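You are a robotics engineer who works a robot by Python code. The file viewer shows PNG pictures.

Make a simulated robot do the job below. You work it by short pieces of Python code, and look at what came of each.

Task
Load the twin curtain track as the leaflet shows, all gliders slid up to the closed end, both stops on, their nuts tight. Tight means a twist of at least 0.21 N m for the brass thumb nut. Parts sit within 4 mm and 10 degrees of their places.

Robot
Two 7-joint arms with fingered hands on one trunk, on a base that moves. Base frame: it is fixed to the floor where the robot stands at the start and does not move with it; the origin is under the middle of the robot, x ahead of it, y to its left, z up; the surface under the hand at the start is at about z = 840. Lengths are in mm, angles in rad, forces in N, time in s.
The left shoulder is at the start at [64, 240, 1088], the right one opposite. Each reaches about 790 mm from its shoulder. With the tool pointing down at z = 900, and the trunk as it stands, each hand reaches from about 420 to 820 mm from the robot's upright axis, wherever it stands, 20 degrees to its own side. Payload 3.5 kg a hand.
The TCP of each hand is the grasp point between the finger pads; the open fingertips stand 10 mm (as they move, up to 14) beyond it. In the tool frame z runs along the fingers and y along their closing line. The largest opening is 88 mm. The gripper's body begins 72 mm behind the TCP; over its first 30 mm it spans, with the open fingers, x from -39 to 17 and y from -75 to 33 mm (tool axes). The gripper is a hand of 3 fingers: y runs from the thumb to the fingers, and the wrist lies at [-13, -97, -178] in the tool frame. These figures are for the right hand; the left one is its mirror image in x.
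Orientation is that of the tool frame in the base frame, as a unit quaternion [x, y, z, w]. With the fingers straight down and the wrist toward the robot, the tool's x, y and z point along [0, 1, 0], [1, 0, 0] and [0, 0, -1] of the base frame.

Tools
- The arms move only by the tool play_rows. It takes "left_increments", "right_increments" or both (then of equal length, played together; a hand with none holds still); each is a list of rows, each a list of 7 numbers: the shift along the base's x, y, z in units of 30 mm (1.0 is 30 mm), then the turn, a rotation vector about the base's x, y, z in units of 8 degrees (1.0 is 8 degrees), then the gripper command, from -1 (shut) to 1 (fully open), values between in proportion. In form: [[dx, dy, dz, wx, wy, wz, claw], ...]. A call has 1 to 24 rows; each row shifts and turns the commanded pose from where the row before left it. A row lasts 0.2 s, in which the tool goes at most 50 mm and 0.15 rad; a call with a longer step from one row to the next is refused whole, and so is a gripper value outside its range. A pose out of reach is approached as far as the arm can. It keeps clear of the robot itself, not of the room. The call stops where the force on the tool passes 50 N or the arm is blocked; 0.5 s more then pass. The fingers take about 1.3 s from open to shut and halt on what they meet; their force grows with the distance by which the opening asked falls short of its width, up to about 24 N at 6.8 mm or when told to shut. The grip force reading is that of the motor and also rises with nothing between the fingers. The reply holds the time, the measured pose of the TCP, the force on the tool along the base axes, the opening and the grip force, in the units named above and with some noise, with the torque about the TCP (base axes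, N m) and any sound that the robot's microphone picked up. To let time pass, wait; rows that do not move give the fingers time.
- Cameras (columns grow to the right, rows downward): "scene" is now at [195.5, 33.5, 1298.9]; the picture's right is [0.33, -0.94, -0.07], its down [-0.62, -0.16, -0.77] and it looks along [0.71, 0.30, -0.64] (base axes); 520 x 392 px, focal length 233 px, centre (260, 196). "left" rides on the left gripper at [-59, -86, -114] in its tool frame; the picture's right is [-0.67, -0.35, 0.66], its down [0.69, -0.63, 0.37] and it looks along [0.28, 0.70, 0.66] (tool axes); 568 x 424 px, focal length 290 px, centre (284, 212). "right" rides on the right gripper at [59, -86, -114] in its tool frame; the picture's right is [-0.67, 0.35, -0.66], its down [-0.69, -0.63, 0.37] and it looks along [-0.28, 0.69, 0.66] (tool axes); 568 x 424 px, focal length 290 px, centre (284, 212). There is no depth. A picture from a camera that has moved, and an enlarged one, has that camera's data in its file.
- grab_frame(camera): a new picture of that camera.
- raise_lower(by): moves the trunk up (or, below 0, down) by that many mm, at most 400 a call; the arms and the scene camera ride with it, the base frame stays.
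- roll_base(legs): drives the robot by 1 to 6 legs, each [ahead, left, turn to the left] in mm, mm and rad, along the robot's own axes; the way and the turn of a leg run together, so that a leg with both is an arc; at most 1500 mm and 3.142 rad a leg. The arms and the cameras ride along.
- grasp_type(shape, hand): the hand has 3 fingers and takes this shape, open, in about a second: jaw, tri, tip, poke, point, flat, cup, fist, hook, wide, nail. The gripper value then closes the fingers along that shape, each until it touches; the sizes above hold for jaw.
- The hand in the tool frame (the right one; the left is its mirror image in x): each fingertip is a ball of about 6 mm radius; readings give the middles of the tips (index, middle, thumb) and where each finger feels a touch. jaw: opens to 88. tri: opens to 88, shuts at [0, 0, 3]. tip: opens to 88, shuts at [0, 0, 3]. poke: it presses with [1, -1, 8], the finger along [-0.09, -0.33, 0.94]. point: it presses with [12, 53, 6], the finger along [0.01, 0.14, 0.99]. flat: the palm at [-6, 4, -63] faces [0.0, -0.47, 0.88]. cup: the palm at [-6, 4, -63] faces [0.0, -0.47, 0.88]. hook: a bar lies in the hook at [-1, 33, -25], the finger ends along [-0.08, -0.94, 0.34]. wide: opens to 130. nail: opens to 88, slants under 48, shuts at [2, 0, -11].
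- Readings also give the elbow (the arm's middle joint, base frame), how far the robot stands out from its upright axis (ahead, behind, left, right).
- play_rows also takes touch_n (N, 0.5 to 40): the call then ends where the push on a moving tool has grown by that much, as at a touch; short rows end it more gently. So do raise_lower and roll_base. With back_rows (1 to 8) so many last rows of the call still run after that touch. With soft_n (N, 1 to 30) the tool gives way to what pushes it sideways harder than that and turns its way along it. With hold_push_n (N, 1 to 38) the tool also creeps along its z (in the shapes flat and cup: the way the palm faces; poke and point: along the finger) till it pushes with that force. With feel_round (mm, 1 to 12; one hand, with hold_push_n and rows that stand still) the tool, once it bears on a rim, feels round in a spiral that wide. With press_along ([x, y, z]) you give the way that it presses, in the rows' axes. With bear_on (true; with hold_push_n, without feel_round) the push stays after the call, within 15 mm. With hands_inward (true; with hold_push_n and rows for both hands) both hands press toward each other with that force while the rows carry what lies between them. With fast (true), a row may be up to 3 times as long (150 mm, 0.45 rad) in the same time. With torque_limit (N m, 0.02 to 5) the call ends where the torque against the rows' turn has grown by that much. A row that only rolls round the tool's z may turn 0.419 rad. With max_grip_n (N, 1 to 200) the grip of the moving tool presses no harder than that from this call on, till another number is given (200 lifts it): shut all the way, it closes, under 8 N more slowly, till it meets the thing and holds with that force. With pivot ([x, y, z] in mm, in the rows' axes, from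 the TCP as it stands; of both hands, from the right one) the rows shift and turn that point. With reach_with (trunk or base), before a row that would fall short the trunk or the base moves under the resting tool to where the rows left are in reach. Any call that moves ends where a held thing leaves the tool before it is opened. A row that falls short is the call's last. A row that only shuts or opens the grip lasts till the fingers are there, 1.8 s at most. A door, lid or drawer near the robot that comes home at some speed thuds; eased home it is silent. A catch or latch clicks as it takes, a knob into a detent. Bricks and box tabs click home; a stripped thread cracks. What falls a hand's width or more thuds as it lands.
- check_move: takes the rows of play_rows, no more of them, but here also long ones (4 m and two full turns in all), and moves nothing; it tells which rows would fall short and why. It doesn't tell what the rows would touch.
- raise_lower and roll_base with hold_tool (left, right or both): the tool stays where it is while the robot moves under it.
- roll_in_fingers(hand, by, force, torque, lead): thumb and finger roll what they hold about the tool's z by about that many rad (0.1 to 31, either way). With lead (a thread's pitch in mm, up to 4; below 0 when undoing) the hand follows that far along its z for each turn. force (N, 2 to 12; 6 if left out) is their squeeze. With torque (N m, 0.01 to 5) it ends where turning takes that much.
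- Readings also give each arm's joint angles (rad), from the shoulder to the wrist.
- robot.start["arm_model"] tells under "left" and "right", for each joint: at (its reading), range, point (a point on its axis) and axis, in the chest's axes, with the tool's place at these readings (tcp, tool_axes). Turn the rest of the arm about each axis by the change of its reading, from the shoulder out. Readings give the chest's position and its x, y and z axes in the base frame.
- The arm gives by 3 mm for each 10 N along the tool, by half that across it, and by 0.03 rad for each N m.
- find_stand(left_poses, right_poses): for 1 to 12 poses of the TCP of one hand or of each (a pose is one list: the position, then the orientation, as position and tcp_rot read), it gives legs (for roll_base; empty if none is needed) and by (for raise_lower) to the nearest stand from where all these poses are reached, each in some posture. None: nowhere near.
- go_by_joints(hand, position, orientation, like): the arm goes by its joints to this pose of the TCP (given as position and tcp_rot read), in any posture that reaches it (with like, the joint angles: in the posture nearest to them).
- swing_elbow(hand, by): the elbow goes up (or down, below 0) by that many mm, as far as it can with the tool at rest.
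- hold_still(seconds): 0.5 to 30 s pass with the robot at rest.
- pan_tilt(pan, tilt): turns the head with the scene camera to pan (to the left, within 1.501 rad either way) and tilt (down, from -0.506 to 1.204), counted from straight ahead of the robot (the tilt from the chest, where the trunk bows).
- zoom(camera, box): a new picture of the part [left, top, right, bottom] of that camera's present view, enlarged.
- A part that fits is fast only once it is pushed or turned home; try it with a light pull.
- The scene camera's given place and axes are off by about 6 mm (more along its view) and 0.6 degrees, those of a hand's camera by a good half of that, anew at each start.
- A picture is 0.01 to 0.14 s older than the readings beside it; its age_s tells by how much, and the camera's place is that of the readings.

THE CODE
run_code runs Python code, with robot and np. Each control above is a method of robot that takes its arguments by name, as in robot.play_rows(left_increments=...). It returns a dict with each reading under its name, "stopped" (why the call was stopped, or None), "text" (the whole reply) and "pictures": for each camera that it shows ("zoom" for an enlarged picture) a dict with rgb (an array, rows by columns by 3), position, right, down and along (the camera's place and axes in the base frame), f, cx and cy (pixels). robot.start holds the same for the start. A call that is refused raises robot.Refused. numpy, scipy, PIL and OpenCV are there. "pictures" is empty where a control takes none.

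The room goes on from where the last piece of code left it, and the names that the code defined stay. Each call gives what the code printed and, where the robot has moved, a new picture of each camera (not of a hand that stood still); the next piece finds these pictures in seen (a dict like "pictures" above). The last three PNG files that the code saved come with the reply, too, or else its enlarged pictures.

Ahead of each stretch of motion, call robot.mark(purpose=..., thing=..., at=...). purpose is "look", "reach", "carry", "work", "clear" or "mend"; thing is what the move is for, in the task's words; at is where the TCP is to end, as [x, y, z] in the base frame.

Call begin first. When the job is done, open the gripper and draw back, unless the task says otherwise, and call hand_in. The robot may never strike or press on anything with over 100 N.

Request:
begin()

```text
The code runs in /workdir/runs/start0.
time_s: 0.0
left_position: [306.6, 371.6, 1164.8]
left_tcp_rot: [0.708, 0.707, -0.001, -0.001]
left_ft_force: [0.6, -0.9, 1.0]
left_wrist_torque: [0.01, 0.03, 0.02]
left_width: 87.9
left_grasp_force: 0.0
left_shape: jaw
left_fingertips: [[-5.4, 48.2, 2.7], [9.4, 49.7, 3.4], [-0.1, -50.7, 0.9]]
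left_joint angles: [-0.492, 1.655, 1.682, 2.166, 2.672, -2.206, 1.449]
left_elbow: [56.1, 536.7, 1150.7]
right_position: [619.1, -362.5, 1119.6]
right_tcp_rot: [0.707, 0.707, -0.002, 0.0]
right_ft_force: [0.9, 0.9, -0.5]
right_wrist_torque: [0.01, 0.01, 0.01]
right_width: 87.4
right_grasp_force: 0.0
right_shape: jaw
right_fingertips: [[5.0, 48.9, 2.4], [-8.5, 50.5, 3.2], [0.5, -49.5, 1.0]]
right_joint angles: [1.707, 0.229, 0.955, 1.386, 1.475, 2.621, 1.379]
right_elbow: [398.2, -219.6, 1090.9]
trunk travel left (down, up): [-171.0, 283.0]
robot x, y, heading: [-3.7, -1.0, -0.002]
stands out: [684.0, 230.0, 607.0, 423.0]
chest position: [36.7, 1.5, 1091.6]
chest axes: [[0.9771, -0.0002, -0.213], [0.0, 1.0, -0.0009], [0.213, 0.0009, 0.9771]]
head pan, tilt: [0.342, 0.49]
at 0 s; pictures: scene, right, left
```

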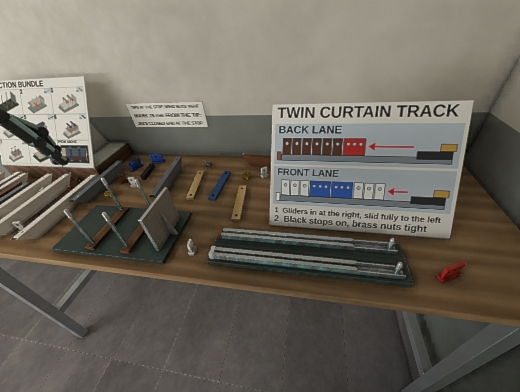

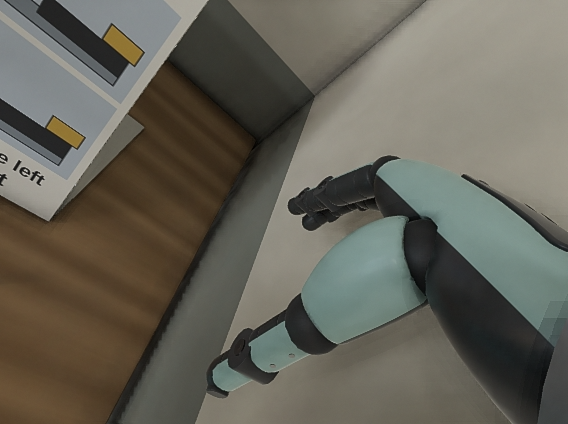

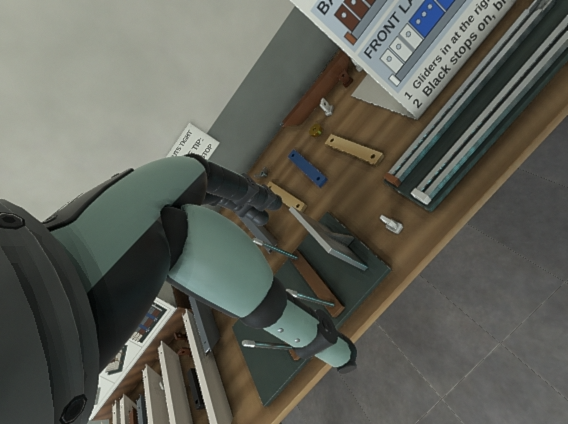

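```python
from PIL import Image
import json
def save(p,name,scale=1):
    im=Image.fromarray(np.asarray(p['rgb']).astype(np.uint8))
    if scale!=1: im=im.resize((int(im.width*scale),int(im.height*scale)),Image.LANCZOS)
    im.save(name)
print(robot.start.keys())
print({k:(v if k!='rgb' else v.shape) for k,v in robot.start['pictures']['scene'].items()})
z1=robot.zoom(camera='scene',box=[265,95,480,245])
print({k:(v if k!='rgb' else v.shape) for k,v in z1['pictures']['zoom'].items()})
z2=robot.zoom(camera='scene',box=[180,205,480,310])
z3=robot.zoom(camera='scene',box=[90,130,280,240])
print(z1['text'])
```

```text
dict_keys(['stopped', 'text', 'time_s', 'left_position', 'left_tcp_rot', 'left_ft_force', 'left_wrist_torque', 'left_width', 'left_grasp_force', 'left_shape', 'left_fingertips', 'left_joint angles', 'left_elbow', 'right_position', 'right_tcp_rot', 'right_ft_force', 'right_wrist_torque', 'right_width', 'right_grasp_force', 'right_shape', 'right_fingertips', 'right_joint angles', 'right_elbow', 'trunk travel left (down, up)', 'robot x, y, heading', 'stands out', 'chest position', 'chest axes', 'head pan, tilt', 'pictures', 'arm_model'])
{'position': array([ 195.5,   33.5, 1298.9]), 'right': array([ 0.3275, -0.9422, -0.0706]), 'down': array([-0.6216, -0.1587, -0.7671]), 'along': array([ 0.7116,  0.2951, -0.6376]), 'f': 233.0, 'cx': 260.0, 'cy': 196.0, 'age_s': 0.042, 'rgb': (392, 520, 3)}
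{'position': array([ 195.5,   33.5, 1298.9]), 'right': array([ 0.3275, -0.9422, -0.0706]), 'down': array([-0.6216, -0.1587, -0.7671]), 'along': array([ 0.7116,  0.2951, -0.6376]), 'f': 563.4, 'cx': -12.1, 'cy': 258.9, 'age_s': 0.042, 'rgb': (392, 520, 3)}
2.42 times; it has an f, cx and cy of its own
at 0 s; pictures: 002_zoom.png, 003_zoom.png, 004_zoom.png
```

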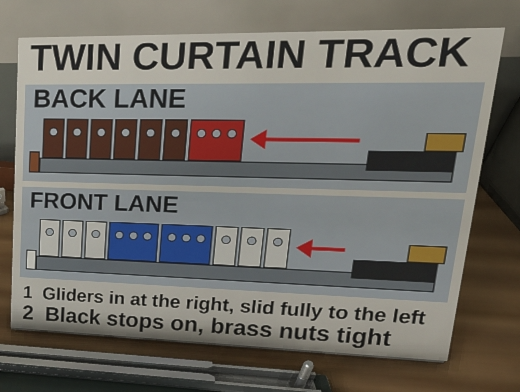

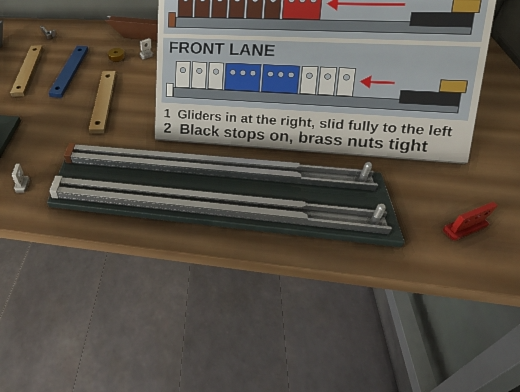

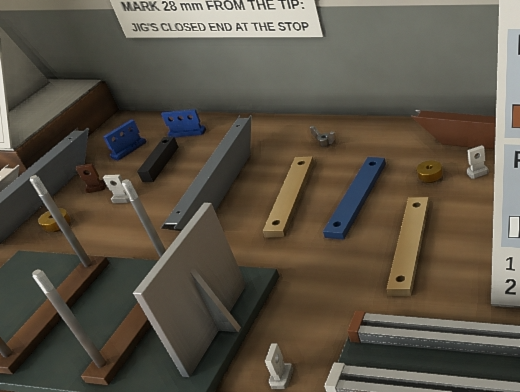

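```python
z1=robot.zoom(camera='scene',box=[90,145,177,210])
z2=robot.zoom(camera='scene',box=[0,70,130,250])
z3=robot.zoom(camera='scene',box=[350,225,480,310])
```

```text
at 0 s; pictures: 005_zoom.png, 006_zoom.png, 007_zoom.png
```

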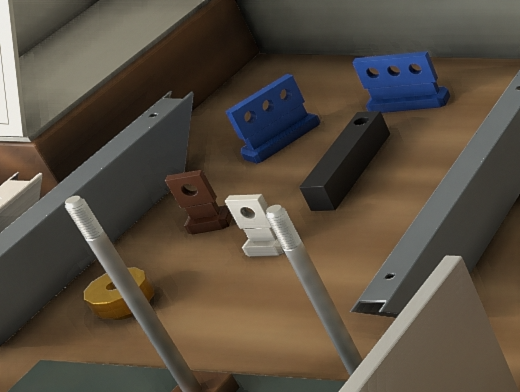

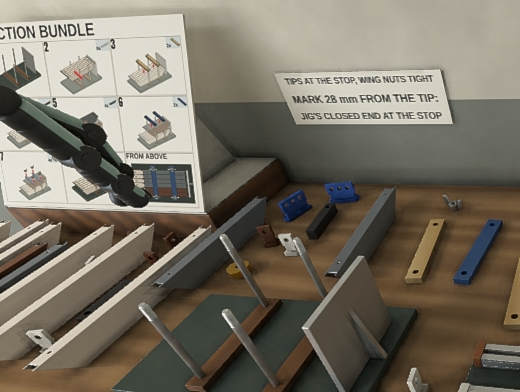

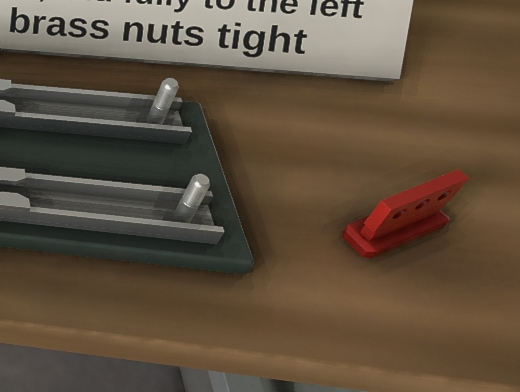

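```python
z1=robot.zoom(camera='left',box=[250,40,430,175])
z2=robot.zoom(camera='left',box=[80,290,260,424])
z3=robot.zoom(camera='left',box=[360,150,455,245])
print(robot.start['arm_model'])
```

```text
{'left': {'at': [-0.49148, 1.65405, 1.68232, 2.16578, 2.67245, -2.20662, 1.44862], 'range': [[-1.15192, 2.96706], [-0.40143, 2.56563], [-2.56563, 2.56563], [0.03491, 2.51327], [-2.86234, 2.86234], [-2.86234, 2.86234], [-3.00197, 3.00197]], 'point': [[36.3, 172.0, 0.8], [26.9, 238.7, 3.1], [17.7, 328.1, 12.9], [6.5, 534.6, 62.5], [42.1, 501.6, 145.3], [110.7, 383.4, 283.5], [152.5, 383.4, 247.7]], 'axis': [[0.0011, -0.9551, -0.2964], [0.8831, 0.14, -0.4479], [0.102, -0.9889, -0.1081], [0.9285, 0.1336, -0.3464], [-0.3528, 0.6081, -0.7111], [-0.9389, -0.1054, -0.3277], [-0.7596, -0.0009, 0.6504]], 'slides': [False, False, False, False, False, False, False], 'tcp': [243.6, 370.9, 130.7], 'tool_axes': [[-0.0003, 1.0, 0.001], [0.9766, 0.0, 0.2152], [0.2152, 0.0011, -0.9766]]}, 'right': {'at': [1.70746, 0.22811, 0.95539, 1.38562, 1.47533, 2.62183, 1.37916], 'range': [[-1.15192, 2.96706], [-0.40143, 2.56563], [-2.56563, 2.56563], [0.03491, 2.51327], [-2.86234, 2.86234], [-2.86234, 2.86234], [-3.00197, 3.00197]], 'point': [[36.4, -174.0, 0.5], [56.1, -234.7, 22.1], [145.3, -224.9, 32.2], [352.9, -219.5, 78.7], [395.6, -266.0, 151.0], [426.5, -378.1, 306.7], [468.3, -378.1, 270.9]], 'axis': [[-0.0007, -0.9556, 0.2947], [0.1393, -0.2919, -0.9463], [0.9878, 0.1088, 0.1118], [0.1543, -0.7869, -0.5975], [0.1592, -0.5771, 0.801], [0.9329, -0.165, 0.3201], [0.7595, 0.0007, -0.6505]], 'slides': [False, False, False, False, False, False, False], 'tcp': [559.4, -365.3, 153.9], 'tool_axes': [[-0.0002, 1.0, 0.0009], [0.9766, 0.0, 0.2151], [0.2151, 0.0009, -0.9766]]}}
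at 0 s; pictures: 008_zoom.png, 009_zoom.png, 010_zoom.png
```

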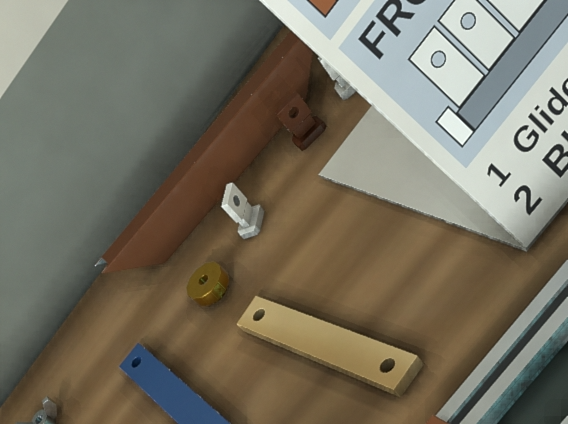

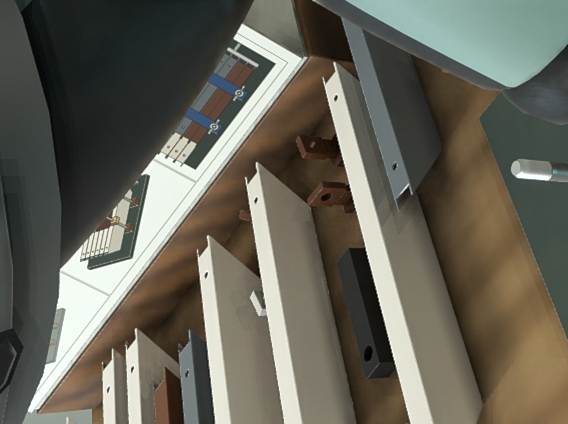

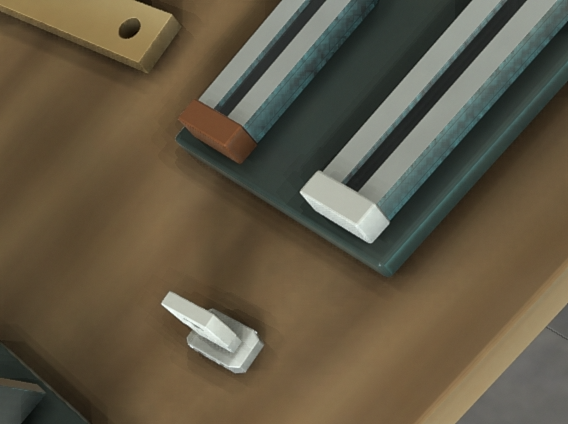

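```python
from scipy.spatial.transform import Rotation as Rot
def ray(p,u,v):
    d=p['along']+p['right']*(u-p['cx'])/p['f']+p['down']*(v-p['cy'])/p['f']
    return d/np.linalg.norm(d)
def hit(p,u,v,z=840):
    d=ray(p,u,v); t=(z-p['position'][2])/d[2]
    return p['position']+t*d
def proj(p,X):
    d=np.asarray(X,float)-p['position']
    zz=d@p['along']
    return np.array([p['cx']+p['f']*(d@p['right'])/zz,p['cy']+p['f']*(d@p['down'])/zz])
def tri(obs):
    A=np.zeros((3,3));b=np.zeros(3)
    for p,u,v in obs:
        d=ray(p,u,v);M=np.eye(3)-np.outer(d,d);A+=M;b+=M@p['position']
    X=np.linalg.solve(A,b)
    return X,[float(np.linalg.norm(np.cross(X-p['position'],ray(p,u,v)))) for p,u,v in obs]
np.set_printoptions(precision=1,suppress=True)
S0=robot.start['pictures']['scene'];L0=robot.start['pictures']['left'];R0=robot.start['pictures']['right']
for n,(u,v) in dict(frontL=(210,262),frontR=(413,286),backR=(399,250),red=(448,278),white=(191,254),leafL=(270,224),leafR=(449,238),nut=(248,179),blue=(157,164),edge1=(0,257),edge2=(520,324),wall=(200,156)).items():
    print(n,hit(S0,u,v))
robot.mark(purpose='look',thing='gliders on the left of the table',at=robot.start['left_position'])
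r=robot.pan_tilt(pan=0.95,tilt=0.49)
print(r['text'])
```

```text
frontL [449.7 280.7 840. ]
frontR [ 516.9 -146.7  840. ]
backR [ 603.8 -129.1  840. ]
red [ 555.7 -214.4  840. ]
white [456.8 337.3 840. ]
leafL [603.1 181.  840. ]
leafR [ 672.1 -240.7  840. ]
nut [783.1 315.5 840. ]
blue [792.8 705.2 840. ]
edge1 [306.3 821.8 840. ]
edge2 [ 492.2 -306.7  840. ]
wall [886.1 565.1 840. ]
time_s: 1.4
left_position: [306.4, 371.1, 1165.0]
left_tcp_rot: [0.708, 0.707, -0.001, 0.0]
left_ft_force: [-0.2, 0.3, 0.0]
left_wrist_torque: [0.0, 0.0, 0.01]
left_width: 87.9
left_grasp_force: 0.1
left_shape: jaw
left_fingertips: [[-5.4, 48.2, 2.7], [9.4, 49.7, 3.4], [-0.1, -50.7, 0.9]]
left_joint angles: [-0.492, 1.656, 1.684, 2.166, 2.674, -2.208, 1.45]
left_elbow: [56.2, 537.0, 1148.1]
right_position: [619.0, -362.2, 1119.2]
right_tcp_rot: [0.707, 0.707, -0.002, 0.0]
right_ft_force: [-0.7, 0.5, 0.0]
right_wrist_torque: [0.01, 0.0, 0.03]
right_width: 87.4
right_grasp_force: 0.0
right_shape: jaw
right_fingertips: [[5.0, 48.9, 2.4], [-8.5, 50.5, 3.2], [0.5, -49.5, 1.0]]
right_joint angles: [1.707, 0.227, 0.955, 1.386, 1.475, 2.623, 1.379]
right_elbow: [397.8, -219.6, 1091.9]
trunk travel left (down, up): [-171.0, 283.0]
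robot x, y, heading: [-3.7, -1.0, -0.002]
stands out: [684.0, 230.0, 607.0, 422.0]
chest position: [36.7, 1.5, 1091.6]
chest axes: [[0.977, -0.0002, -0.213], [0.0, 1.0, -0.0009], [0.213, 0.0009, 0.977]]
head pan, tilt: [0.949, 0.49]
at 1 s; pictures: scene
```

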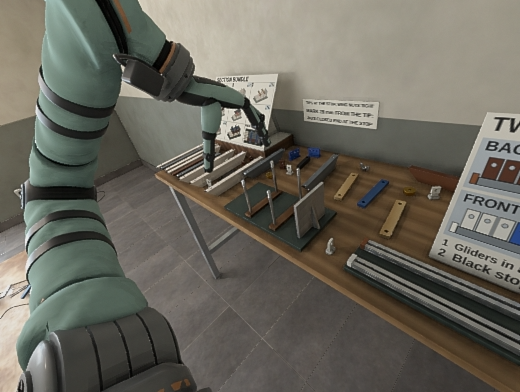

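```python
S1=seen['scene']
z1=robot.zoom(camera='scene',box=[150,130,260,213])
z2=robot.zoom(camera='scene',box=[240,125,340,200])
z3=robot.zoom(camera='scene',box=[340,140,470,238])
for n,(u,v) in dict(tableL=(155,174),white=(331,254),nut=(409,193),blue=(314,156),frontL=(347,270)).items():
    print(n,hit(S1,u,v))
```

```text
tableL [ 258.9 1215.   840. ]
white [462.1 330.7 840. ]
nut [798.3 322.  840. ]
blue [816.8 718.  840. ]
frontL [451.6 277.  840. ]
at 1 s; pictures: 013_zoom.png, 014_zoom.png, 015_zoom.png
```

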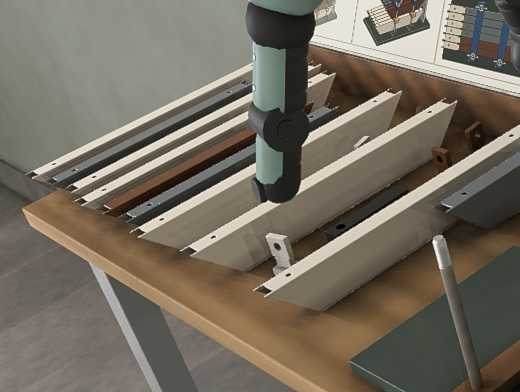

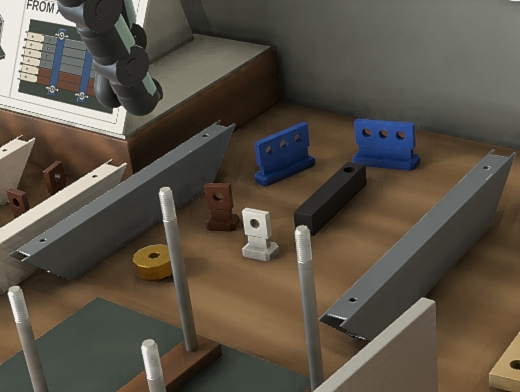

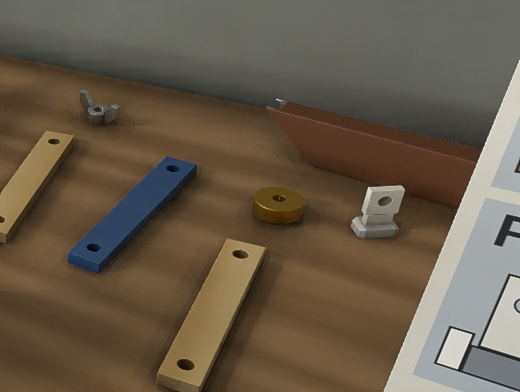

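```python
z1=robot.zoom(camera='left',box=[473,0,568,71]); ZL_track=z1['pictures']['zoom']
z2=robot.zoom(camera='scene',box=[310,215,397,280]); ZS_w1=z2['pictures']['zoom']
z3=robot.zoom(camera='left',box=[300,60,395,131]); ZL_back=z3['pictures']['zoom']
```

```text
at 1 s; pictures: 016_zoom.png, 017_zoom.png, 018_zoom.png
```

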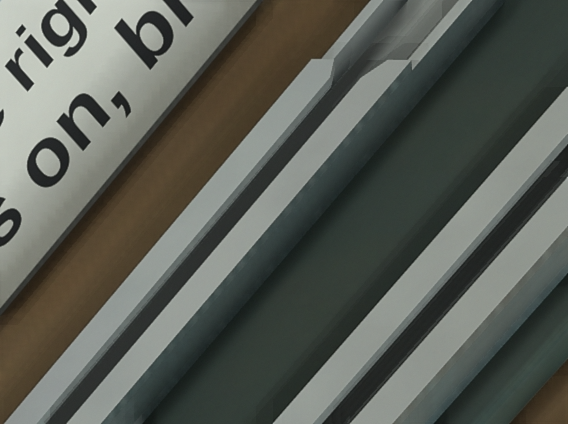

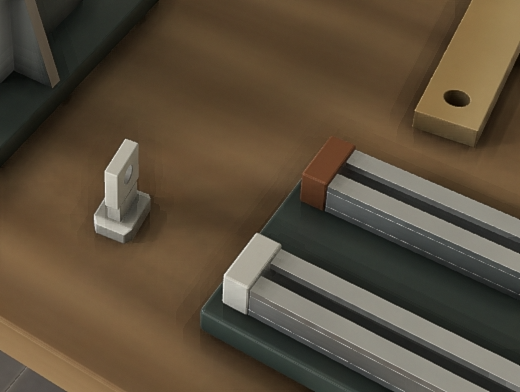

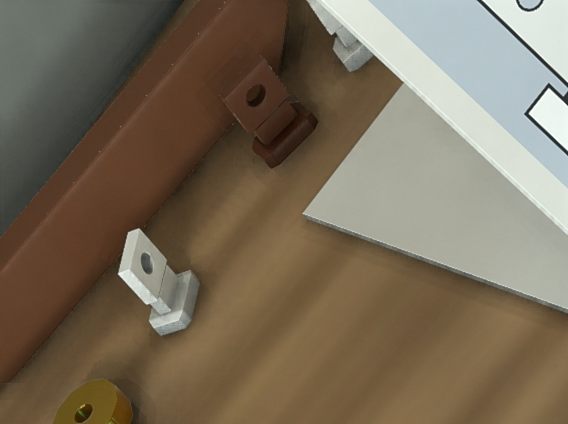

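```python
import time,datetime
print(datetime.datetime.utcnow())
def plane_of(p,a,b):
    n=np.cross(ray(p,*a),ray(p,*b));n/=np.linalg.norm(n);return n,p['position']
def ray_plane(p,uv,pl):
    n,o=pl;d=ray(p,*uv);t=((o-p['position'])@n)/(d@n);return p['position']+t*d
pl=plane_of(L0,(416,118),(291,0))
print('leaf top-left',ray_plane(S0,(273,101),pl),'bottom',ray_plane(S0,(270,224),pl))
# features seen by both
ZL1=None
import glob,os
print(os.listdir('.'))
im=Image.open('010_zoom.png');print(im.info)
```

```text
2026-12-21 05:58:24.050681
leaf top-left [ 754.6  208.2 1112. ] bottom [610.6 183.7 831.6]
['now.json', '.link', '.new', '.mark', '.shown', 'printed.txt', 'pics']
Traceback (most recent call last):
  File "code7", line 14, in <module>
    im=Image.open('010_zoom.png');print(im.info)
FileNotFoundError: [Errno 2] No such file or directory: '010_zoom.png'
at 1 s; pictures: none, as the robot has not moved
```

```python
print(os.listdir('pics'))
im=Image.open('pics/010_zoom.png');print(im.info)
print(open('now.json').read()[:1500])
print([m for m in dir(robot) if not m.startswith('_')])
```

```text
['001_scene.png', '001_right.png', '007_zoom.json', '012_right.png', '004_zoom.png', '013_zoom.json', '008_zoom.png', '000_scene.png', '003_zoom.json', '017_zoom.json', '005_zoom.png', '000_left.json', '001_right.json', '000_left.png', '015_zoom.json', '002_zoom.json', '018_zoom.png', '000_scene.json', '007_zoom.png', '010_zoom.json', '014_zoom.json', '008_zoom.json', '009_zoom.png', '012_left.png', '000_right.png', '014_zoom.png', '016_zoom.json', '001_left.png', '016_zoom.png', '001_left.json', '018_zoom.json', '006_zoom.json', '006_zoom.png', '004_zoom.json', '012_scene.png', '010_zoom.png', '013_zoom.png', '012_left.json', '003_zoom.png', '017_zoom.png', '009_zoom.json',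 '002_zoom.png', '012_right.json', '005_zoom.json', '015_zoom.png', '001_scene.json', '000_right.json', '012_scene.json']
{}
{"scene": "pics/012_scene", "right": "pics/012_right", "left": "pics/012_left"}
['Refused', 'start']
at 1 s; pictures: none, as the robot has not moved
```

```python
import cv2
def load(name):
    j=json.load(open(f'pics/{name}.json'))
    p={k:(np.array(v,float) if isinstance(v,list) else v) for k,v in j.items()}
    p['rgb']=np.array(Image.open(f'pics/{name}.png').convert('RGB'))
    return p
print(open('pics/010_zoom.json').read())
Z10=load('010_zoom');Z17=load('017_zoom');Z7=load('007_zoom');Z16=load('016_zoom');Z3=load('003_zoom')
print('white top', tri([(Z10,166,298),(Z17,121,145)]))
print('white endcap', tri([(Z10,319,171),(Z17,258,234)]),tri([(Z10,372,205),(Z17,223,275)]))
print('brown endcap', tri([(Z10,197,99),(Z17,337,137)]))
```

```text
{"position": [219.8, 313.5, 1278.8], "right": [-0.3494, -0.671, -0.654], "down": [-0.6295, 0.6851, -0.3666], "along": [0.694, 0.2836, -0.6618], "f": 1292.6, "cx": -267.2, "cy": 276.7, "age_s": 0.032}
white top (array([479.1, 345.9, 869.8]), [1.5882260205077308, 1.5882260205074485])
white endcap (array([475.7, 280.1, 872.8]), [0.6943016607727478, 0.6943016607728011]) (array([452.6, 277.4, 872.5]), [1.2222256068612474, 1.2222256068611956])
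brown endcap (array([535.4, 288.6, 871.8]), [0.4321165072819659, 0.4321165072820308])
at 1 s; pictures: none, as the robot has not moved
```

```python
from scipy.optimize import least_squares
AM=robot.start['arm_model']
TH=0.152
NV=np.array([np.cos(TH),np.sin(TH),0]);UV=np.array([-np.sin(TH),np.cos(TH),0]);ZV=np.array([0,0,1.])
def T2B(n,u,z=0): return n*NV+u*UV+z*ZV
def B2T(X): X=np.asarray(X,float); return np.array([X@NV,X@UV,X[2]])
def fk_chest(h,q):
    m=AM[h];R=np.eye(3);t=np.zeros(3);pts=[]
    for i in range(7):
        p=np.array(m['point'][i]);a=np.array(m['axis'][i]);a=a/np.linalg.norm(a)
        pts.append(R@p+t)
        Ri=Rot.from_rotvec(a*(q[i]-m['at'][i])).as_matrix()
        t=R@(p-Ri@p)+t;R=R@Ri
    return R@np.array(m['tcp'])+t,R@np.array(m['tool_axes']).T,np.array(pts)
def chest_of(r): return np.array(r['chest position']),np.array(r['chest axes']).T
def fk(h,q,ch):
    p,R,pts=fk_chest(h,q);c,C=ch
    return C@p+c,C@R,pts@C.T+c
st=r
for h in('left','right'):
    p,R,pts=fk(h,st[h+'_joint angles'],chest_of(st));print(p,st[h+'_position'],Rot.from_matrix(R).as_quat().round(3).tolist());print(pts)
RD=np.array([[0,1,0],[1,0,0],[0,0,-1.]]).T
def Rtool(yaw,pitch=0,roll=0):
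    # yaw: direction of tool y in the base frame; pitch about tool x, roll about tool y
    return Rot.from_euler('z',yaw).as_matrix()@RD@Rot.from_euler('x',pitch).as_matrix()@Rot.from_euler('y',roll).as_matrix()
def ik(h,P,Rt,ch,q0,w=0.5):
    lo,hi=np.array(AM[h]['range']).T
    q0=np.clip(q0,lo+0.021,hi-0.021)
    def f(q):
        p,R,_=fk(h,q,ch)
        return np.r_[p-P,200*Rot.from_matrix(R@Rt.T).as_rotvec(),w*(q-q0)]
    s=least_squares(f,q0,bounds=(lo+0.02,hi-0.02))
    return s.x,np.linalg.norm(s.fun[:6])
def chest_at(n,u,dz=0,hd=None):
    hd=TH if hd is None else hd
    Rz=Rot.from_euler('z',hd).as_matrix()
    return T2B(n,u)+Rz@np.array([40.4,2.5,1091.6+dz]),Rz@np.array([[0.977,0,-0.213],[0,1,0],[0.213,0,0.977]]).T
for n,X in dict(W1=(470,340,870),red=(555,-214,870),nut1=(790,318,850)).items(): print(n,B2T(X))
for nm,uv,z in [('frontstud',(201,181),885),('backstud',(170,84),885),('frontlip',(28,203),868),('backlip',(14,106),868)]:
    print(nm,B2T(hit(Z7,*uv,z)))
Z18=load('018_zoom')
for nm,uv in [('W2',(175,305)),('B1',(285,137)),('W3',(352,52)),('prop',(304,214)),('sect',(140,222))]:
    print(nm,B2T(hit(Z18,*uv,843)))
```

```text
[ 302.4  372.  1167.4] [306.4, 371.1, 1165.0] [0.707, 0.707, 0.001, 0.0]
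[[  72.3  173.5 1084.5]
 [  63.6  240.2 1088.7]
 [  56.8  329.6 1100.3]
 [  56.7  536.1 1151.3]
 [ 109.   502.9 1224.6]
 [ 205.2  384.5 1345. ]
 [ 238.4  384.5 1301.1]]
[ 616.1 -363.1 1122.9] [619.0, -362.2, 1119.2] [0.707, 0.707, 0.001, 0.0]
[[  72.4 -172.5 1084.5]
 [  96.2 -233.2 1101.4]
 [ 185.5 -223.3 1092.2]
 [ 398.2 -217.7 1093.3]
 [ 455.4 -264.1 1154.9]
 [ 518.9 -376.  1300.5]
 [ 552.1 -376.  1256.6]]
W1 [516.1 264.9 870. ]
red [ 516.2 -295.6  870. ]
nut1 [829.  194.7 850. ]
frontstud [ 506.  -191.2  885. ]
backstud [ 567.3 -190.9  885. ]
frontlip [ 493.8 -112.4  868. ]
backlip [ 555.9 -112.6  868. ]
W2 [839.2 146.3 843. ]
B1 [848.8  70.2 843. ]
W3 [847.7  31.2 843. ]
prop [809.9  95.6 843. ]
sect [892.9 121.9 843. ]
at 1 s; pictures: none, as the robot has not moved
```

```python
def quat(R): return Rot.from_matrix(R).as_quat()
def pose(P,R): return [float(x) for x in np.r_[P,quat(R)]]
lp=[pose(T2B(516,265,875),Rtool(TH-np.pi/2)),pose(T2B(500,-140,885),Rtool(TH)),pose(T2B(839,146,875),Rtool(TH)),pose(T2B(560,-140,885),Rtool(TH))]
print(robot.find_stand(left_poses=lp)['text'])
np.set_printoptions(precision=2,suppress=True,linewidth=160)
def best_ik(h,P,Rt,ch,seeds):
    out=[]
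    for q0 in seeds:
        q,e=ik(h,P,Rt,ch,np.array(q0))
        lo,hi=np.array(AM[h]['range']).T
        out.append((round(e,1),round(float(np.min(np.minimum(q-lo,hi-q))),2),q,B2T(fk(h,q,ch)[2][3])))
    return out
qL=np.array(st['left_joint angles']);qR=np.array(st['right_joint angles'])
for (n0,u0,dz) in [(100,-50,0),(100,-50,150),(100,-50,250),(140,-100,150)]:
    ch=chest_at(n0,u0,dz);print('stand',n0,u0,dz)
    for p in lp:
        o=best_ik('left',np.array(p[:3]),Rot.from_quat(p[3:]).as_matrix(),ch,[qL])
        print(o[0])
```

```text
legs: [[150.0, 0.0, 0.0]]
by: -100.0
stand 100 -50 0
(np.float64(4.0), 0.02, array([-1.13,  2.16,  0.99,  1.83,  2.84, -1.03, -1.26]), array([ 287.41,  448.26, 1188.51]))
(np.float64(179.5), 0.02, array([-1.13,  2.55,  1.42,  2.42,  1.15, -0.94,  2.18]), array([ 379.36,  370.79, 1201.5 ]))
(np.float64(137.4), 0.02, array([-1.13,  2.55,  1.1 ,  1.59,  1.24, -0.48,  1.39]), array([ 379.38,  374.99, 1193.59]))
(np.float64(187.6), 0.02, array([-1.13,  2.55,  1.39,  2.31,  1.12, -0.86,  2.09]), array([ 379.44,  371.07, 1200.82]))
stand 100 -50 150
(np.float64(0.0), 0.02, array([ 0.39,  0.32,  0.41,  1.73,  2.24, -2.84, -0.22]), array([267.  , 287.69, 960.13]))
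(np.float64(243.2), 0.02, array([-1.13,  2.55,  1.08,  2.41,  0.74, -0.73,  2.31]), array([ 379.3 ,  375.36, 1343.05]))
(np.float64(212.6), 0.02, array([-1.13,  2.55,  0.87,  1.7 ,  0.71, -0.35,  1.88]), array([ 378.07,  378.97, 1338.54]))
(np.float64(251.9), 0.02, array([-1.13,  2.55,  1.09,  2.31,  0.75, -0.67,  2.24]), array([ 379.34,  375.2 , 1343.29]))
stand 100 -50 250
(np.float64(0.0), 0.59, array([ 0.35,  0.29,  0.35,  1.45,  1.69, -2.27, -0.91]), array([ 253.37,  279.52, 1053.73]))
(np.float64(302.0), 0.02, array([-1.13,  2.55,  0.92,  2.38,  0.54, -0.63,  2.39]), array([ 378.39,  378.2 , 1439.39]))
(np.float64(278.5), 0.02, array([-1.13,  2.55,  0.77,  1.75,  0.43, -0.33,  2.15]), array([ 377.06,  381.08, 1436.44]))
(np.float64(310.8), 0.02, array([-1.13,  2.55,  0.94,  2.3 ,  0.55, -0.59,  2.33]), array([ 378.55,  377.79, 1439.87]))
stand 140 -100 150
(np.float64(0.0), 0.02, array([ 0.27,  0.43,  0.47,  1.76,  2.38, -2.84, -0.26]), array([268.99, 274.18, 966.58]))
(np.float64(203.9), 0.02, array([-1.13,  2.55,  1.02,  2.47,  0.72, -0.8 ,  2.37]), array([ 419.02,  326.39, 1341.62]))
(np.float64(168.9), 0.02, array([-1.13,  2.55,  0.81,  1.68,  0.69, -0.33,  1.89]), array([ 417.47,  330.26, 1337.21]))
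(np.float64(209.0), 0.02, array([-1.13,  2.55,  1.04,  2.37,  0.73, -0.74,  2.29]), array([ 419.11,  326.1 , 1342.02]))
at 1 s; pictures: scene
```

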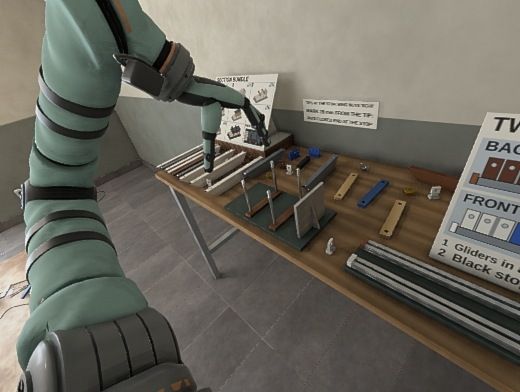

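```python
def rv(a,t):
    K=np.array([[0,-a[2],a[1]],[a[2],0,-a[0]],[-a[1],a[0],0]]);return np.eye(3)+np.sin(t)*K+(1-np.cos(t))*K@K
AMn={h:dict(pt=np.array(AM[h]['point']),ax=np.array([np.array(a)/np.linalg.norm(a) for a in AM[h]['axis']]),at=np.array(AM[h]['at']),tcp=np.array(AM[h]['tcp']),R=Rot.from_matrix(np.array(AM[h]['tool_axes']).T).as_matrix(),lo=np.array(AM[h]['range'])[:,0],hi=np.array(AM[h]['range'])[:,1]) for h in AM}
def fkj(h,q,ch):
    m=AMn[h];c,C=ch;R=C.copy();t=c.copy();pts=np.zeros((7,3));ax=np.zeros((7,3))
    for i in range(7):
        p=m['pt'][i];pts[i]=R@p+t;ax[i]=R@m['ax'][i]
        Ri=rv(m['ax'][i],q[i]-m['at'][i]);t=R@(p-Ri@p)+t;R=R@Ri
    P=R@m['tcp']+t
    J=np.vstack([np.cross(ax,P-pts).T,200*ax.T])
    return P,R@m['R'],pts,J
def ik2(h,P,Rt,ch,q0,it=60,center=0.0):
    m=AMn[h];q=np.array(q0,float);mid=(m['lo']+m['hi'])/2;hr=(m['hi']-m['lo'])/2
    for k in range(it):
        p,R,pts,J=fkj(h,q,ch)
        e=np.r_[P-p,200*Rot.from_matrix(Rt@R.T).as_rotvec()]
        ne=np.linalg.norm(e)
        if ne<0.2 and (center==0 or k>it-10):break
        if ne>60:e*=60/ne
        Ji=J.T@np.linalg.inv(J@J.T+25*np.eye(6))
        dq=Ji@e
        if center and k<it-10:
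            s=(q-mid)/hr;g=-center*s**7/hr;dq+=np.clip(g-np.linalg.pinv(J)@(J@g),-0.1,0.1)
        q=np.clip(q+dq,m['lo']+0.01,m['hi']-0.01)
    return q,ne,pts
def margin(h,q): m=AMn[h];return float(np.min(np.minimum(q-m['lo'],m['hi']-q)))
rng=np.random.default_rng(0)
def branches(h,P,Rt,ch,N=25):
    m=AMn[h];out=[]
    for k in range(N):
        q,e,pts=ik2(h,P,Rt,ch,rng.uniform(m['lo'],m['hi']),it=90,center=1.0)
        if e<1 and not any(np.abs(q-o[0]).max()<0.5 for o in out): out.append((q,margin(h,q),B2T(pts[3])))
    return sorted(out,key=lambda o:-o[1])
for (n0,u0,dz) in [(100,-50,0),(100,-50,200)]:
    ch=chest_at(n0,u0,dz);print('stand',n0,u0,dz)
    for p in lp[:3]:
        print(' pose',B2T(p[:3]))
        for o in branches('left',np.array(p[:3]),Rot.from_quat(p[3:]).as_matrix(),ch)[:5]: print('   ',o[0],round(o[1],2),o[2])
```

```text
stand 100 -50 0
 pose [516. 265. 875.]
    [ 0.52  1.49 -0.34  1.92 -1.5   1.48  1.57] 0.59 [ 267.59  481.5  1061.31]
    [ 1.35  1.73 -1.41  1.95 -1.08  1.12  1.45] 0.56 [ 283.41  471.3  1154.89]
    [ 0.44  1.28 -0.1   1.91  2.44 -1.74 -0.52] 0.43 [ 267.32  470.71 1003.36]
    [ 2.06  0.05  2.25  1.94 -0.71 -2.35 -2.21] 0.32 [ 485.28   95.99 1152.7 ]
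    [ 2.09  0.07  2.28  1.94  0.69  2.29 -0.78] 0.28 [ 484.85   99.53 1161.32]
 pose [ 500. -140.  885.]
    [ 2.34  0.27 -1.86  1.96 -2.27  1.39 -1.26] 0.55 [ 451.58   88.1  1246.53]
    [ 2.13  0.32 -1.68  1.96  1.66 -1.69  2.7 ] 0.3 [ 481.01  115.73 1194.76]
 pose [839. 146. 875.]
    [ 1.53  0.73 -1.18  0.98  1.41 -1.16  1.  ] 0.94 [ 484.01  283.99 1068.69]
    [ 1.25  0.3  -0.02  0.96  0.68 -1.59  0.67] 0.7 [471.78 206.69 967.96]
    [ 1.81  0.75 -1.82  0.98 -1.83  0.84 -2.59] 0.41 [ 488.98  268.75 1132.42]
    [ 1.49 -0.14  1.08  0.98  2.07  1.43  2.39] 0.26 [468.36  89.49 999.74]
stand 100 -50 200
 pose [516. 265. 875.]
    [ 0.44  1.13 -0.59  1.61 -1.71  1.27  1.37] 0.9 [ 272.55  447.83 1150.57]
    [ 0.93  1.35 -1.38  1.63 -1.09  0.83  1.28] 0.88 [ 329.1   454.84 1237.4 ]
    [ 0.36  1.02 -0.4   1.61  2.06 -1.44 -0.99] 0.8 [ 258.95  434.26 1120.64]
    [ 1.5  -0.08  2.21  1.62  1.27  2.27 -0.68] 0.32 [ 465.89  110.59 1177.03]
    [ 1.47 -0.1   2.16  1.62 -0.16 -2.32 -2.13] 0.3 [ 461.19  107.78 1168.73]
 pose [ 500. -140.  885.]
    [ 0.81  0.07 -1.17  1.64  2.39  2.02 -2.43] 0.47 [ 357.89  155.21 1037.39]
    [ 0.73  0.03 -1.1   1.64  0.5  -2.    1.95] 0.43 [ 336.54  149.66 1025.22]
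    [ 1.95 -0.07 -2.18  1.63 -2.58  1.28 -0.97] 0.28 [ 461.56   33.17 1293.75]
 pose [839. 146. 875.]
at 1 s; pictures: none, as the robot has not moved
```

```python
t0=time.time()
for dz in (0,100,200):
    ch=chest_at(0,0,dz);print('dz',dz)
    for fw,lat in [(420,0),(500,0),(420,-150),(500,-150),(420,-280),(700,-200),(740,-200)]:
        b=branches('right',T2B(fw,lat,880),Rtool(TH),ch,N=14)
        print(' ',fw,lat,' | '.join(f"{o[0]} m{o[1]:.2f} ez{o[2][2]:.0f}" for o in b[:3]))
print(time.time()-t0, qR)
```

```text
dz 0
  420 0 [ 2.28  0.55 -1.97  2.2  -2.45  1.36 -1.23] m0.31 ez1251 | [ 1.88  0.64 -1.59  2.21  1.54 -1.85  2.65] m0.30 ez1148 | [ 1.32  0.5  -1.08  2.2   2.72  2.59 -2.57] m0.14 ez986
  500 0 [ 1.67  0.66 -1.39  1.95  1.45 -1.84  2.28] m0.56 ez1094 | [ 2.18  0.6  -1.96  1.95 -2.39  1.25 -1.48] m0.47 ez1227 | [ 0.82 -0.16 -0.38  1.92  1.85  2.53  2.62] m0.24 ez850
  420 -150 [ 0.49 -0.3  -0.06  2.46  1.5   2.77  1.78] m0.05 ez814 | [ 0.49 -0.3  -0.06  2.46  0.79 -2.77  1.07] m0.05 ez814 | [ 0.87  0.88 -0.65  2.49  2.84  2.41 -2.8 ] m0.02 ez945
  500 -150 [ 1.32  1.11 -1.11  2.21  1.35 -1.74  1.96] m0.30 ez1064 | [ 0.68 -0.07 -0.    2.18  1.9   2.59  2.17] m0.27 ez826 | [ 1.97  1.14 -1.89  2.21 -2.61  1.26 -1.73] m0.25 ez1194
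  420 -280 [-0.65  2.21  0.58  2.4   1.05 -0.92  1.87] m0.11 ez1224 | [-0.64  2.21  0.57  2.4  -2.57  0.91 -1.75] m0.11 ez1225 | [ 0.37  1.26 -0.14  2.47  1.39 -1.77  1.54] m0.04 ez993
  700 -200 [ 1.59  0.91 -1.36  1.28  1.44 -1.14  1.19] m1.20 ez1096 | [ 1.12  0.41 -0.16  1.26  0.89 -1.76  0.87] m0.82 ez943 | [ 1.86  0.9  -1.85  1.28 -1.99  0.85 -2.37] m0.63 ez1156
  740 -200 [ 1.29  0.48 -0.36  0.96  0.95 -1.52  0.8 ] m0.88 ez990 | [ 1.8   0.77 -1.79  0.98 -1.84  0.85 -2.62] m0.38 ez1133 | [ 1.77 -0.17  1.72  0.98  1.75  1.18  2.26] m0.23 ez1061
dz 100
  420 0 [ 0.8   0.3  -0.95  2.08  0.96 -2.39  2.1 ] m0.43 ez949 | [ 2.16  0.32 -2.18  2.08 -2.65  1.27 -0.95] m0.21 ez1293
  500 0 [ 0.82  0.21 -0.73  1.82  0.76 -2.12  1.69] m0.61 ez949 | [ 0.95  0.34 -0.89  1.83  2.64  2.08 -2.69] m0.23 ez982 | [ 1.94  0.49 -2.    1.84 -2.65  1.27 -1.37] m0.22 ez1245
  420 -150 [ 0.28  0.23 -0.34  2.34  0.68 -2.15  1.2 ] m0.17 ez890 | [ 0.62  0.81 -0.77  2.36  0.96 -2.03  1.84] m0.15 ez990
  500 -150 [ 0.52  0.36 -0.35  2.07  0.79 -2.02  1.26] m0.44 ez919 | [ 0.43 -0.11 -0.05  2.06  2.29  1.99  2.58] m0.30 ez897 | [ 0.67  0.67 -0.61  2.08  2.85  1.9  -2.81] m0.01 ez976
  420 -280 [ 0.13  0.62 -0.03  2.35  0.98 -1.84  1.05] m0.16 ez936 | [ 0.22 -0.07  0.32  2.35  2.51  2.11  2.18] m0.16 ez883 | [ 0.4   1.34 -0.6   2.37  0.9  -1.37  1.58] m0.15 ez1105
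  700 -200 [ 1.07  0.54 -0.53  1.14  0.9  -1.35  0.91] m0.94 ez1037 | [ 1.68  0.78 -1.88  1.15 -2.11  0.69 -2.21] m0.69 ez1196 | [ 0.99  0.24 -0.    1.13  0.57 -1.48  0.62] m0.64 ez997
  740 -200 [ 1.23  0.48 -0.59  0.8   0.93 -1.17  0.75] m0.77 ez1070 | [ 1.63  0.64 -1.82  0.81 -1.84  0.68 -2.55] m0.45 ez1170 | [ 1.59 -0.14  1.71  0.81  1.88  0.95  2.36] m0.26 ez1112
dz 200
  420 0 [ 0.64  0.29 -1.01  1.86  0.51 -1.92  1.82] m0.65 ez1020 | [ 0.71  0.34 -1.09  1.86  2.48  1.93 -2.46] m0.38 ez1033 | [ 1.94  0.14 -2.32  1.85 -2.8   1.24 -0.82] m0.07 ez1308
  500 0 [ 0.84  0.31 -1.    1.62  0.6  -1.71  1.74] m0.72 ez1055 | [ 0.74  0.23 -0.86  1.61  2.59  1.71 -2.59] m0.27 ez1034 | [ 1.83  0.27 -2.22  1.62 -2.71  1.09 -1.11] m0.15 ez1289
  420 -150 [ 0.14  0.29 -0.43  2.1   0.38 -1.62  1.05] m0.41 ez990 | [ 0.63  0.85 -1.07  2.13  0.6  -1.62  1.85] m0.38 ez1093 | [ 0.52  0.78 -0.92  2.12  2.73  1.64 -2.41] m0.13 ez1069
  500 -150 [ 0.39  0.33 -0.41  1.85  0.48 -1.57  1.07] m0.66 ez1003 | [ 0.79  0.8  -1.05  1.88  0.68 -1.45  1.7 ] m0.64 ez1108 | [ 0.29 -0.18 -0.01  1.85  2.49  1.5   2.75] m0.23 ez990
  420 -280 [ 0.    0.36 -0.03  2.11  0.64 -1.46  0.64] m0.40 ez1002 | [ 0.57  1.28 -1.07  2.14  0.5  -1.12  1.74] m0.37 ez1187 | [ 0.06 -0.13  0.3   2.12  2.79  1.57  2.36] m0.08 ez984
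  700 -200 [ 1.28  0.6  -1.37  0.85  1.1  -0.74  1.07] m0.82 ez1179 | [ 1.04  0.44 -0.61  0.84  0.75 -0.99  0.78] m0.81 ez1117 | [ 1.48  0.59 -1.88  0.85 -2.1   0.52 -2.19] m0.68 ez1221
  740 -200 
12.479601621627808 [1.71 0.23 0.95 1.39 1.48 2.62 1.38]
at 1 s; pictures: none, as the robot has not moved
```

```python
for nm,uv in dict(corner=(256,143),sidewall1=(190,270),sidewall2=(110,420),back1=(168,64),plateBack=(144,127),plateFront=(51,221)).items():
    print(nm,B2T(hit(R0,*uv,840)))
for nm,uv in dict(side1=(472,172),side2=(520,222),leg=(400,315)).items(): print(nm,B2T(hit(S0,*uv,840)))
pl=plane_of(R0,(256,143),(314,96))
print('dado corner',B2T(ray_plane(S0,(490,112),pl)))
print('right hand',B2T(st['right_position']))
z=robot.zoom(camera='right',box=[0,0,340,424])
```

```text
corner [ 970.47 -493.    840.  ]
sidewall1 [ 654.79 -494.84  840.  ]
sidewall2 [ 473.4  -493.98  840.  ]
back1 [ 971.02 -277.03  840.  ]
plateBack [ 814.98 -323.56  840.  ]
plateFront [ 620.31 -326.11  840.  ]
side1 [ 919.35 -513.8   840.  ]
side2 [ 701.22 -521.57  840.  ]
leg [ 425.58 -183.8   840.  ]
dado corner [ 956.2  -495.46 1016.74]
right hand [ 557.02 -451.75 1119.2 ]
at 1 s; pictures: 021_zoom.png
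```

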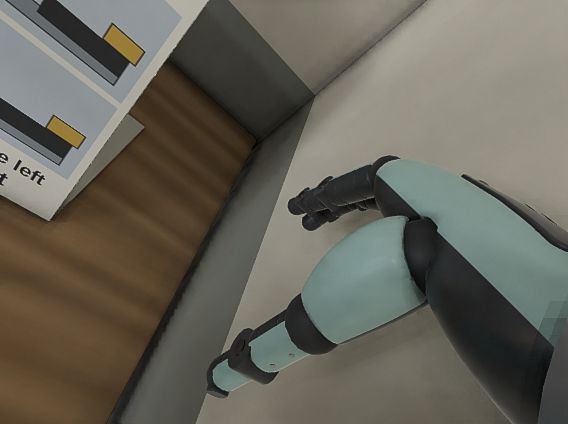

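```python
LOG=[]
def upd(r,show=True):
    global st
    st=r;LOG.append({k:v for k,v in r.items() if k not in('pictures','text')})
    if r.get('stopped'): print('STOPPED:',r['stopped'])
    return r
robot.mark(purpose='reach',thing='white glider beside the track',at=[470,340,875])
r=upd(robot.raise_lower(by=160))
r=upd(robot.pan_tilt(pan=0.2,tilt=0.8))
print(r['text'])
```

```text
time_s: 5.4
left_position: [306.3, 373.1, 1324.5]
left_tcp_rot: [0.708, 0.706, -0.001, 0.003]
left_ft_force: [-0.4, -0.1, -0.5]
left_wrist_torque: [0.01, 0.01, 0.0]
left_width: 87.9
left_grasp_force: 0.1
left_shape: jaw
left_fingertips: [[-5.4, 48.2, 2.7], [9.4, 49.7, 3.4], [-0.1, -50.7, 0.9]]
left_joint angles: [-0.342, 1.754, 1.215, 2.093, 2.475, -2.005, 1.302]
left_elbow: [27.5, 532.9, 1335.2]
right_position: [619.9, -362.6, 1279.1]
right_tcp_rot: [0.707, 0.707, 0.0, 0.0]
right_ft_force: [0.0, 0.3, 0.8]
right_wrist_torque: [0.0, -0.02, 0.03]
right_width: 87.5
right_grasp_force: 0.0
right_shape: jaw
right_fingertips: [[5.0, 48.9, 2.4], [-8.5, 50.5, 3.2], [0.5, -49.5, 1.0]]
right_joint angles: [1.637, 0.206, 1.1, 1.101, 1.705, 2.178, 1.742]
right_elbow: [344.4, -219.5, 1290.9]
trunk travel left (down, up): [-331.0, 123.0]
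robot x, y, heading: [-3.7, -1.0, -0.002]
stands out: [684.0, 230.0, 604.0, 429.0]
chest position: [-15.3, 1.2, 1255.6]
chest axes: [[0.999, 0.0, -0.0449], [0.0, 1.0, -0.0009], [0.0449, 0.0009, 0.999]]
head pan, tilt: [0.201, 0.801]
at 5 s; pictures: scene, right, left
```

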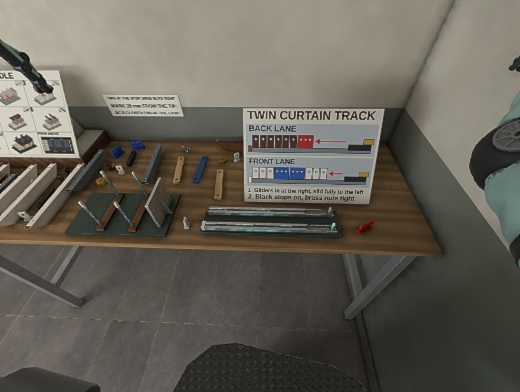

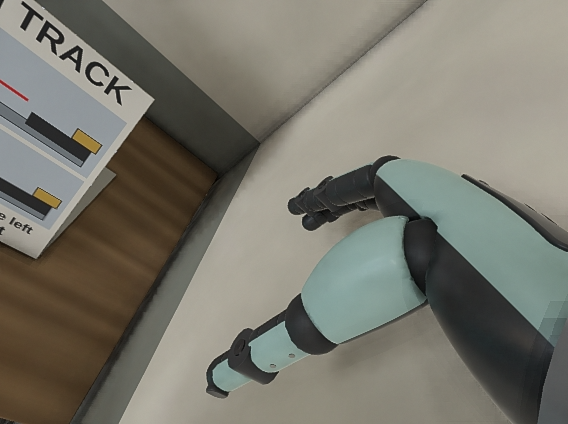

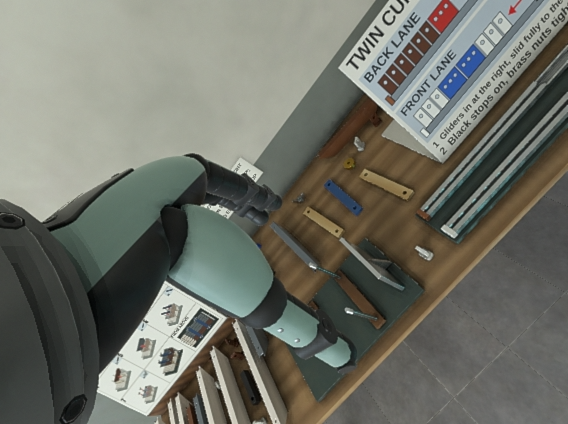

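```python
SIZE={'scene':(520,392),'left':(568,424),'right':(568,424)}
VIEWS=[]
def mosaic(cam,box=None,k=4,keep=True):
    W,H=SIZE[cam]
    base=robot.grab_frame(camera=cam)['pictures'][cam]
    if box is None: box=[0,0,W,H]
    l,t,r_,b=box;tw,th=W/k,H/k
    out=np.zeros((int((b-t)*k),int((r_-l)*k),3),np.uint8)
    F=base['f']*k;CX=(base['cx']-l)*k;CY=(base['cy']-t)*k
    nx=int(np.ceil((r_-l)/tw-1e-6));ny=int(np.ceil((b-t)/th-1e-6));ps=[]
    for j in range(ny):
        for i in range(nx):
            x0=min(l+i*tw,W-tw);y0=min(t+j*th,H-th)
            z=robot.zoom(camera=cam,box=[x0,y0,x0+tw,y0+th])['pictures']['zoom'];ps.append(z)
            s=F/z['f'];M=np.array([[s,0,CX-s*z['cx']+0.5*(s-1)],[0,s,CY-s*z['cy']+0.5*(s-1)]])
            w=cv2.warpAffine(np.asarray(z['rgb']).astype(np.uint8),M,(out.shape[1],out.shape[0]),borderMode=cv2.BORDER_REPLICATE)
            m=cv2.warpAffine(np.ones((H,W),np.uint8),M,(out.shape[1],out.shape[0]),flags=cv2.INTER_NEAREST)>0
            out[m]=w[m]
    p=dict(rgb=out,f=F,cx=CX,cy=CY,cam=cam,st=LOG[-1])
    for key in('position','right','down','along'): p[key]=np.mean([z[key] for z in ps],0)
    p['spread']=np.std([z['position'] for z in ps],0)
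    if keep: VIEWS.append(p)
    return p
def crop(p,box,name,scale=1,gamma=1.0):
    l,t,r_,b=[int(x) for x in box]
    a=np.asarray(p['rgb'])[max(t,0):b,max(l,0):r_].astype(np.uint8)
    if gamma!=1: a=(255*(a/255.)**gamma).astype(np.uint8)
    im=Image.fromarray(a)
    if scale!=1: im=im.resize((int(im.width*scale),int(im.height*scale)),Image.BICUBIC)
    im.save(name)
t0=time.time()
S2=seen['scene']
MS2=mosaic('scene',[0,90,455,286],4)
ML2=mosaic('left',[142,0,568,424],4)
print(time.time()-t0,MS2['spread'],ML2['spread'])
save(MS2,'a.png');save(ML2,'b.png')
print('base front',[hit(S2,230,344,z) for z in (200,300,400)])
print('leg foot',B2T(hit(S2,348,318,0)),'leg top',B2T(hit(S2,350,257,800)),'wall foot',B2T(hit(S2,375,370,0)),B2T(hit(S2,362,325,0)))
```

```text
13.487447738647461 [0. 0. 0.] [0. 0. 0.]
base front [array([267.76, 204.83, 200.  ]), array([254.26, 190.01, 300.  ]), array([240.76, 175.19, 400.  ])]
leg foot [ 485.08 -468.31    0.  ] leg top [ 446.02 -250.    800.  ] wall foot [ 250.65 -555.47    0.  ] [ 452.61 -539.18    0.  ]
at 5 s; pictures: a.png, b.png
```

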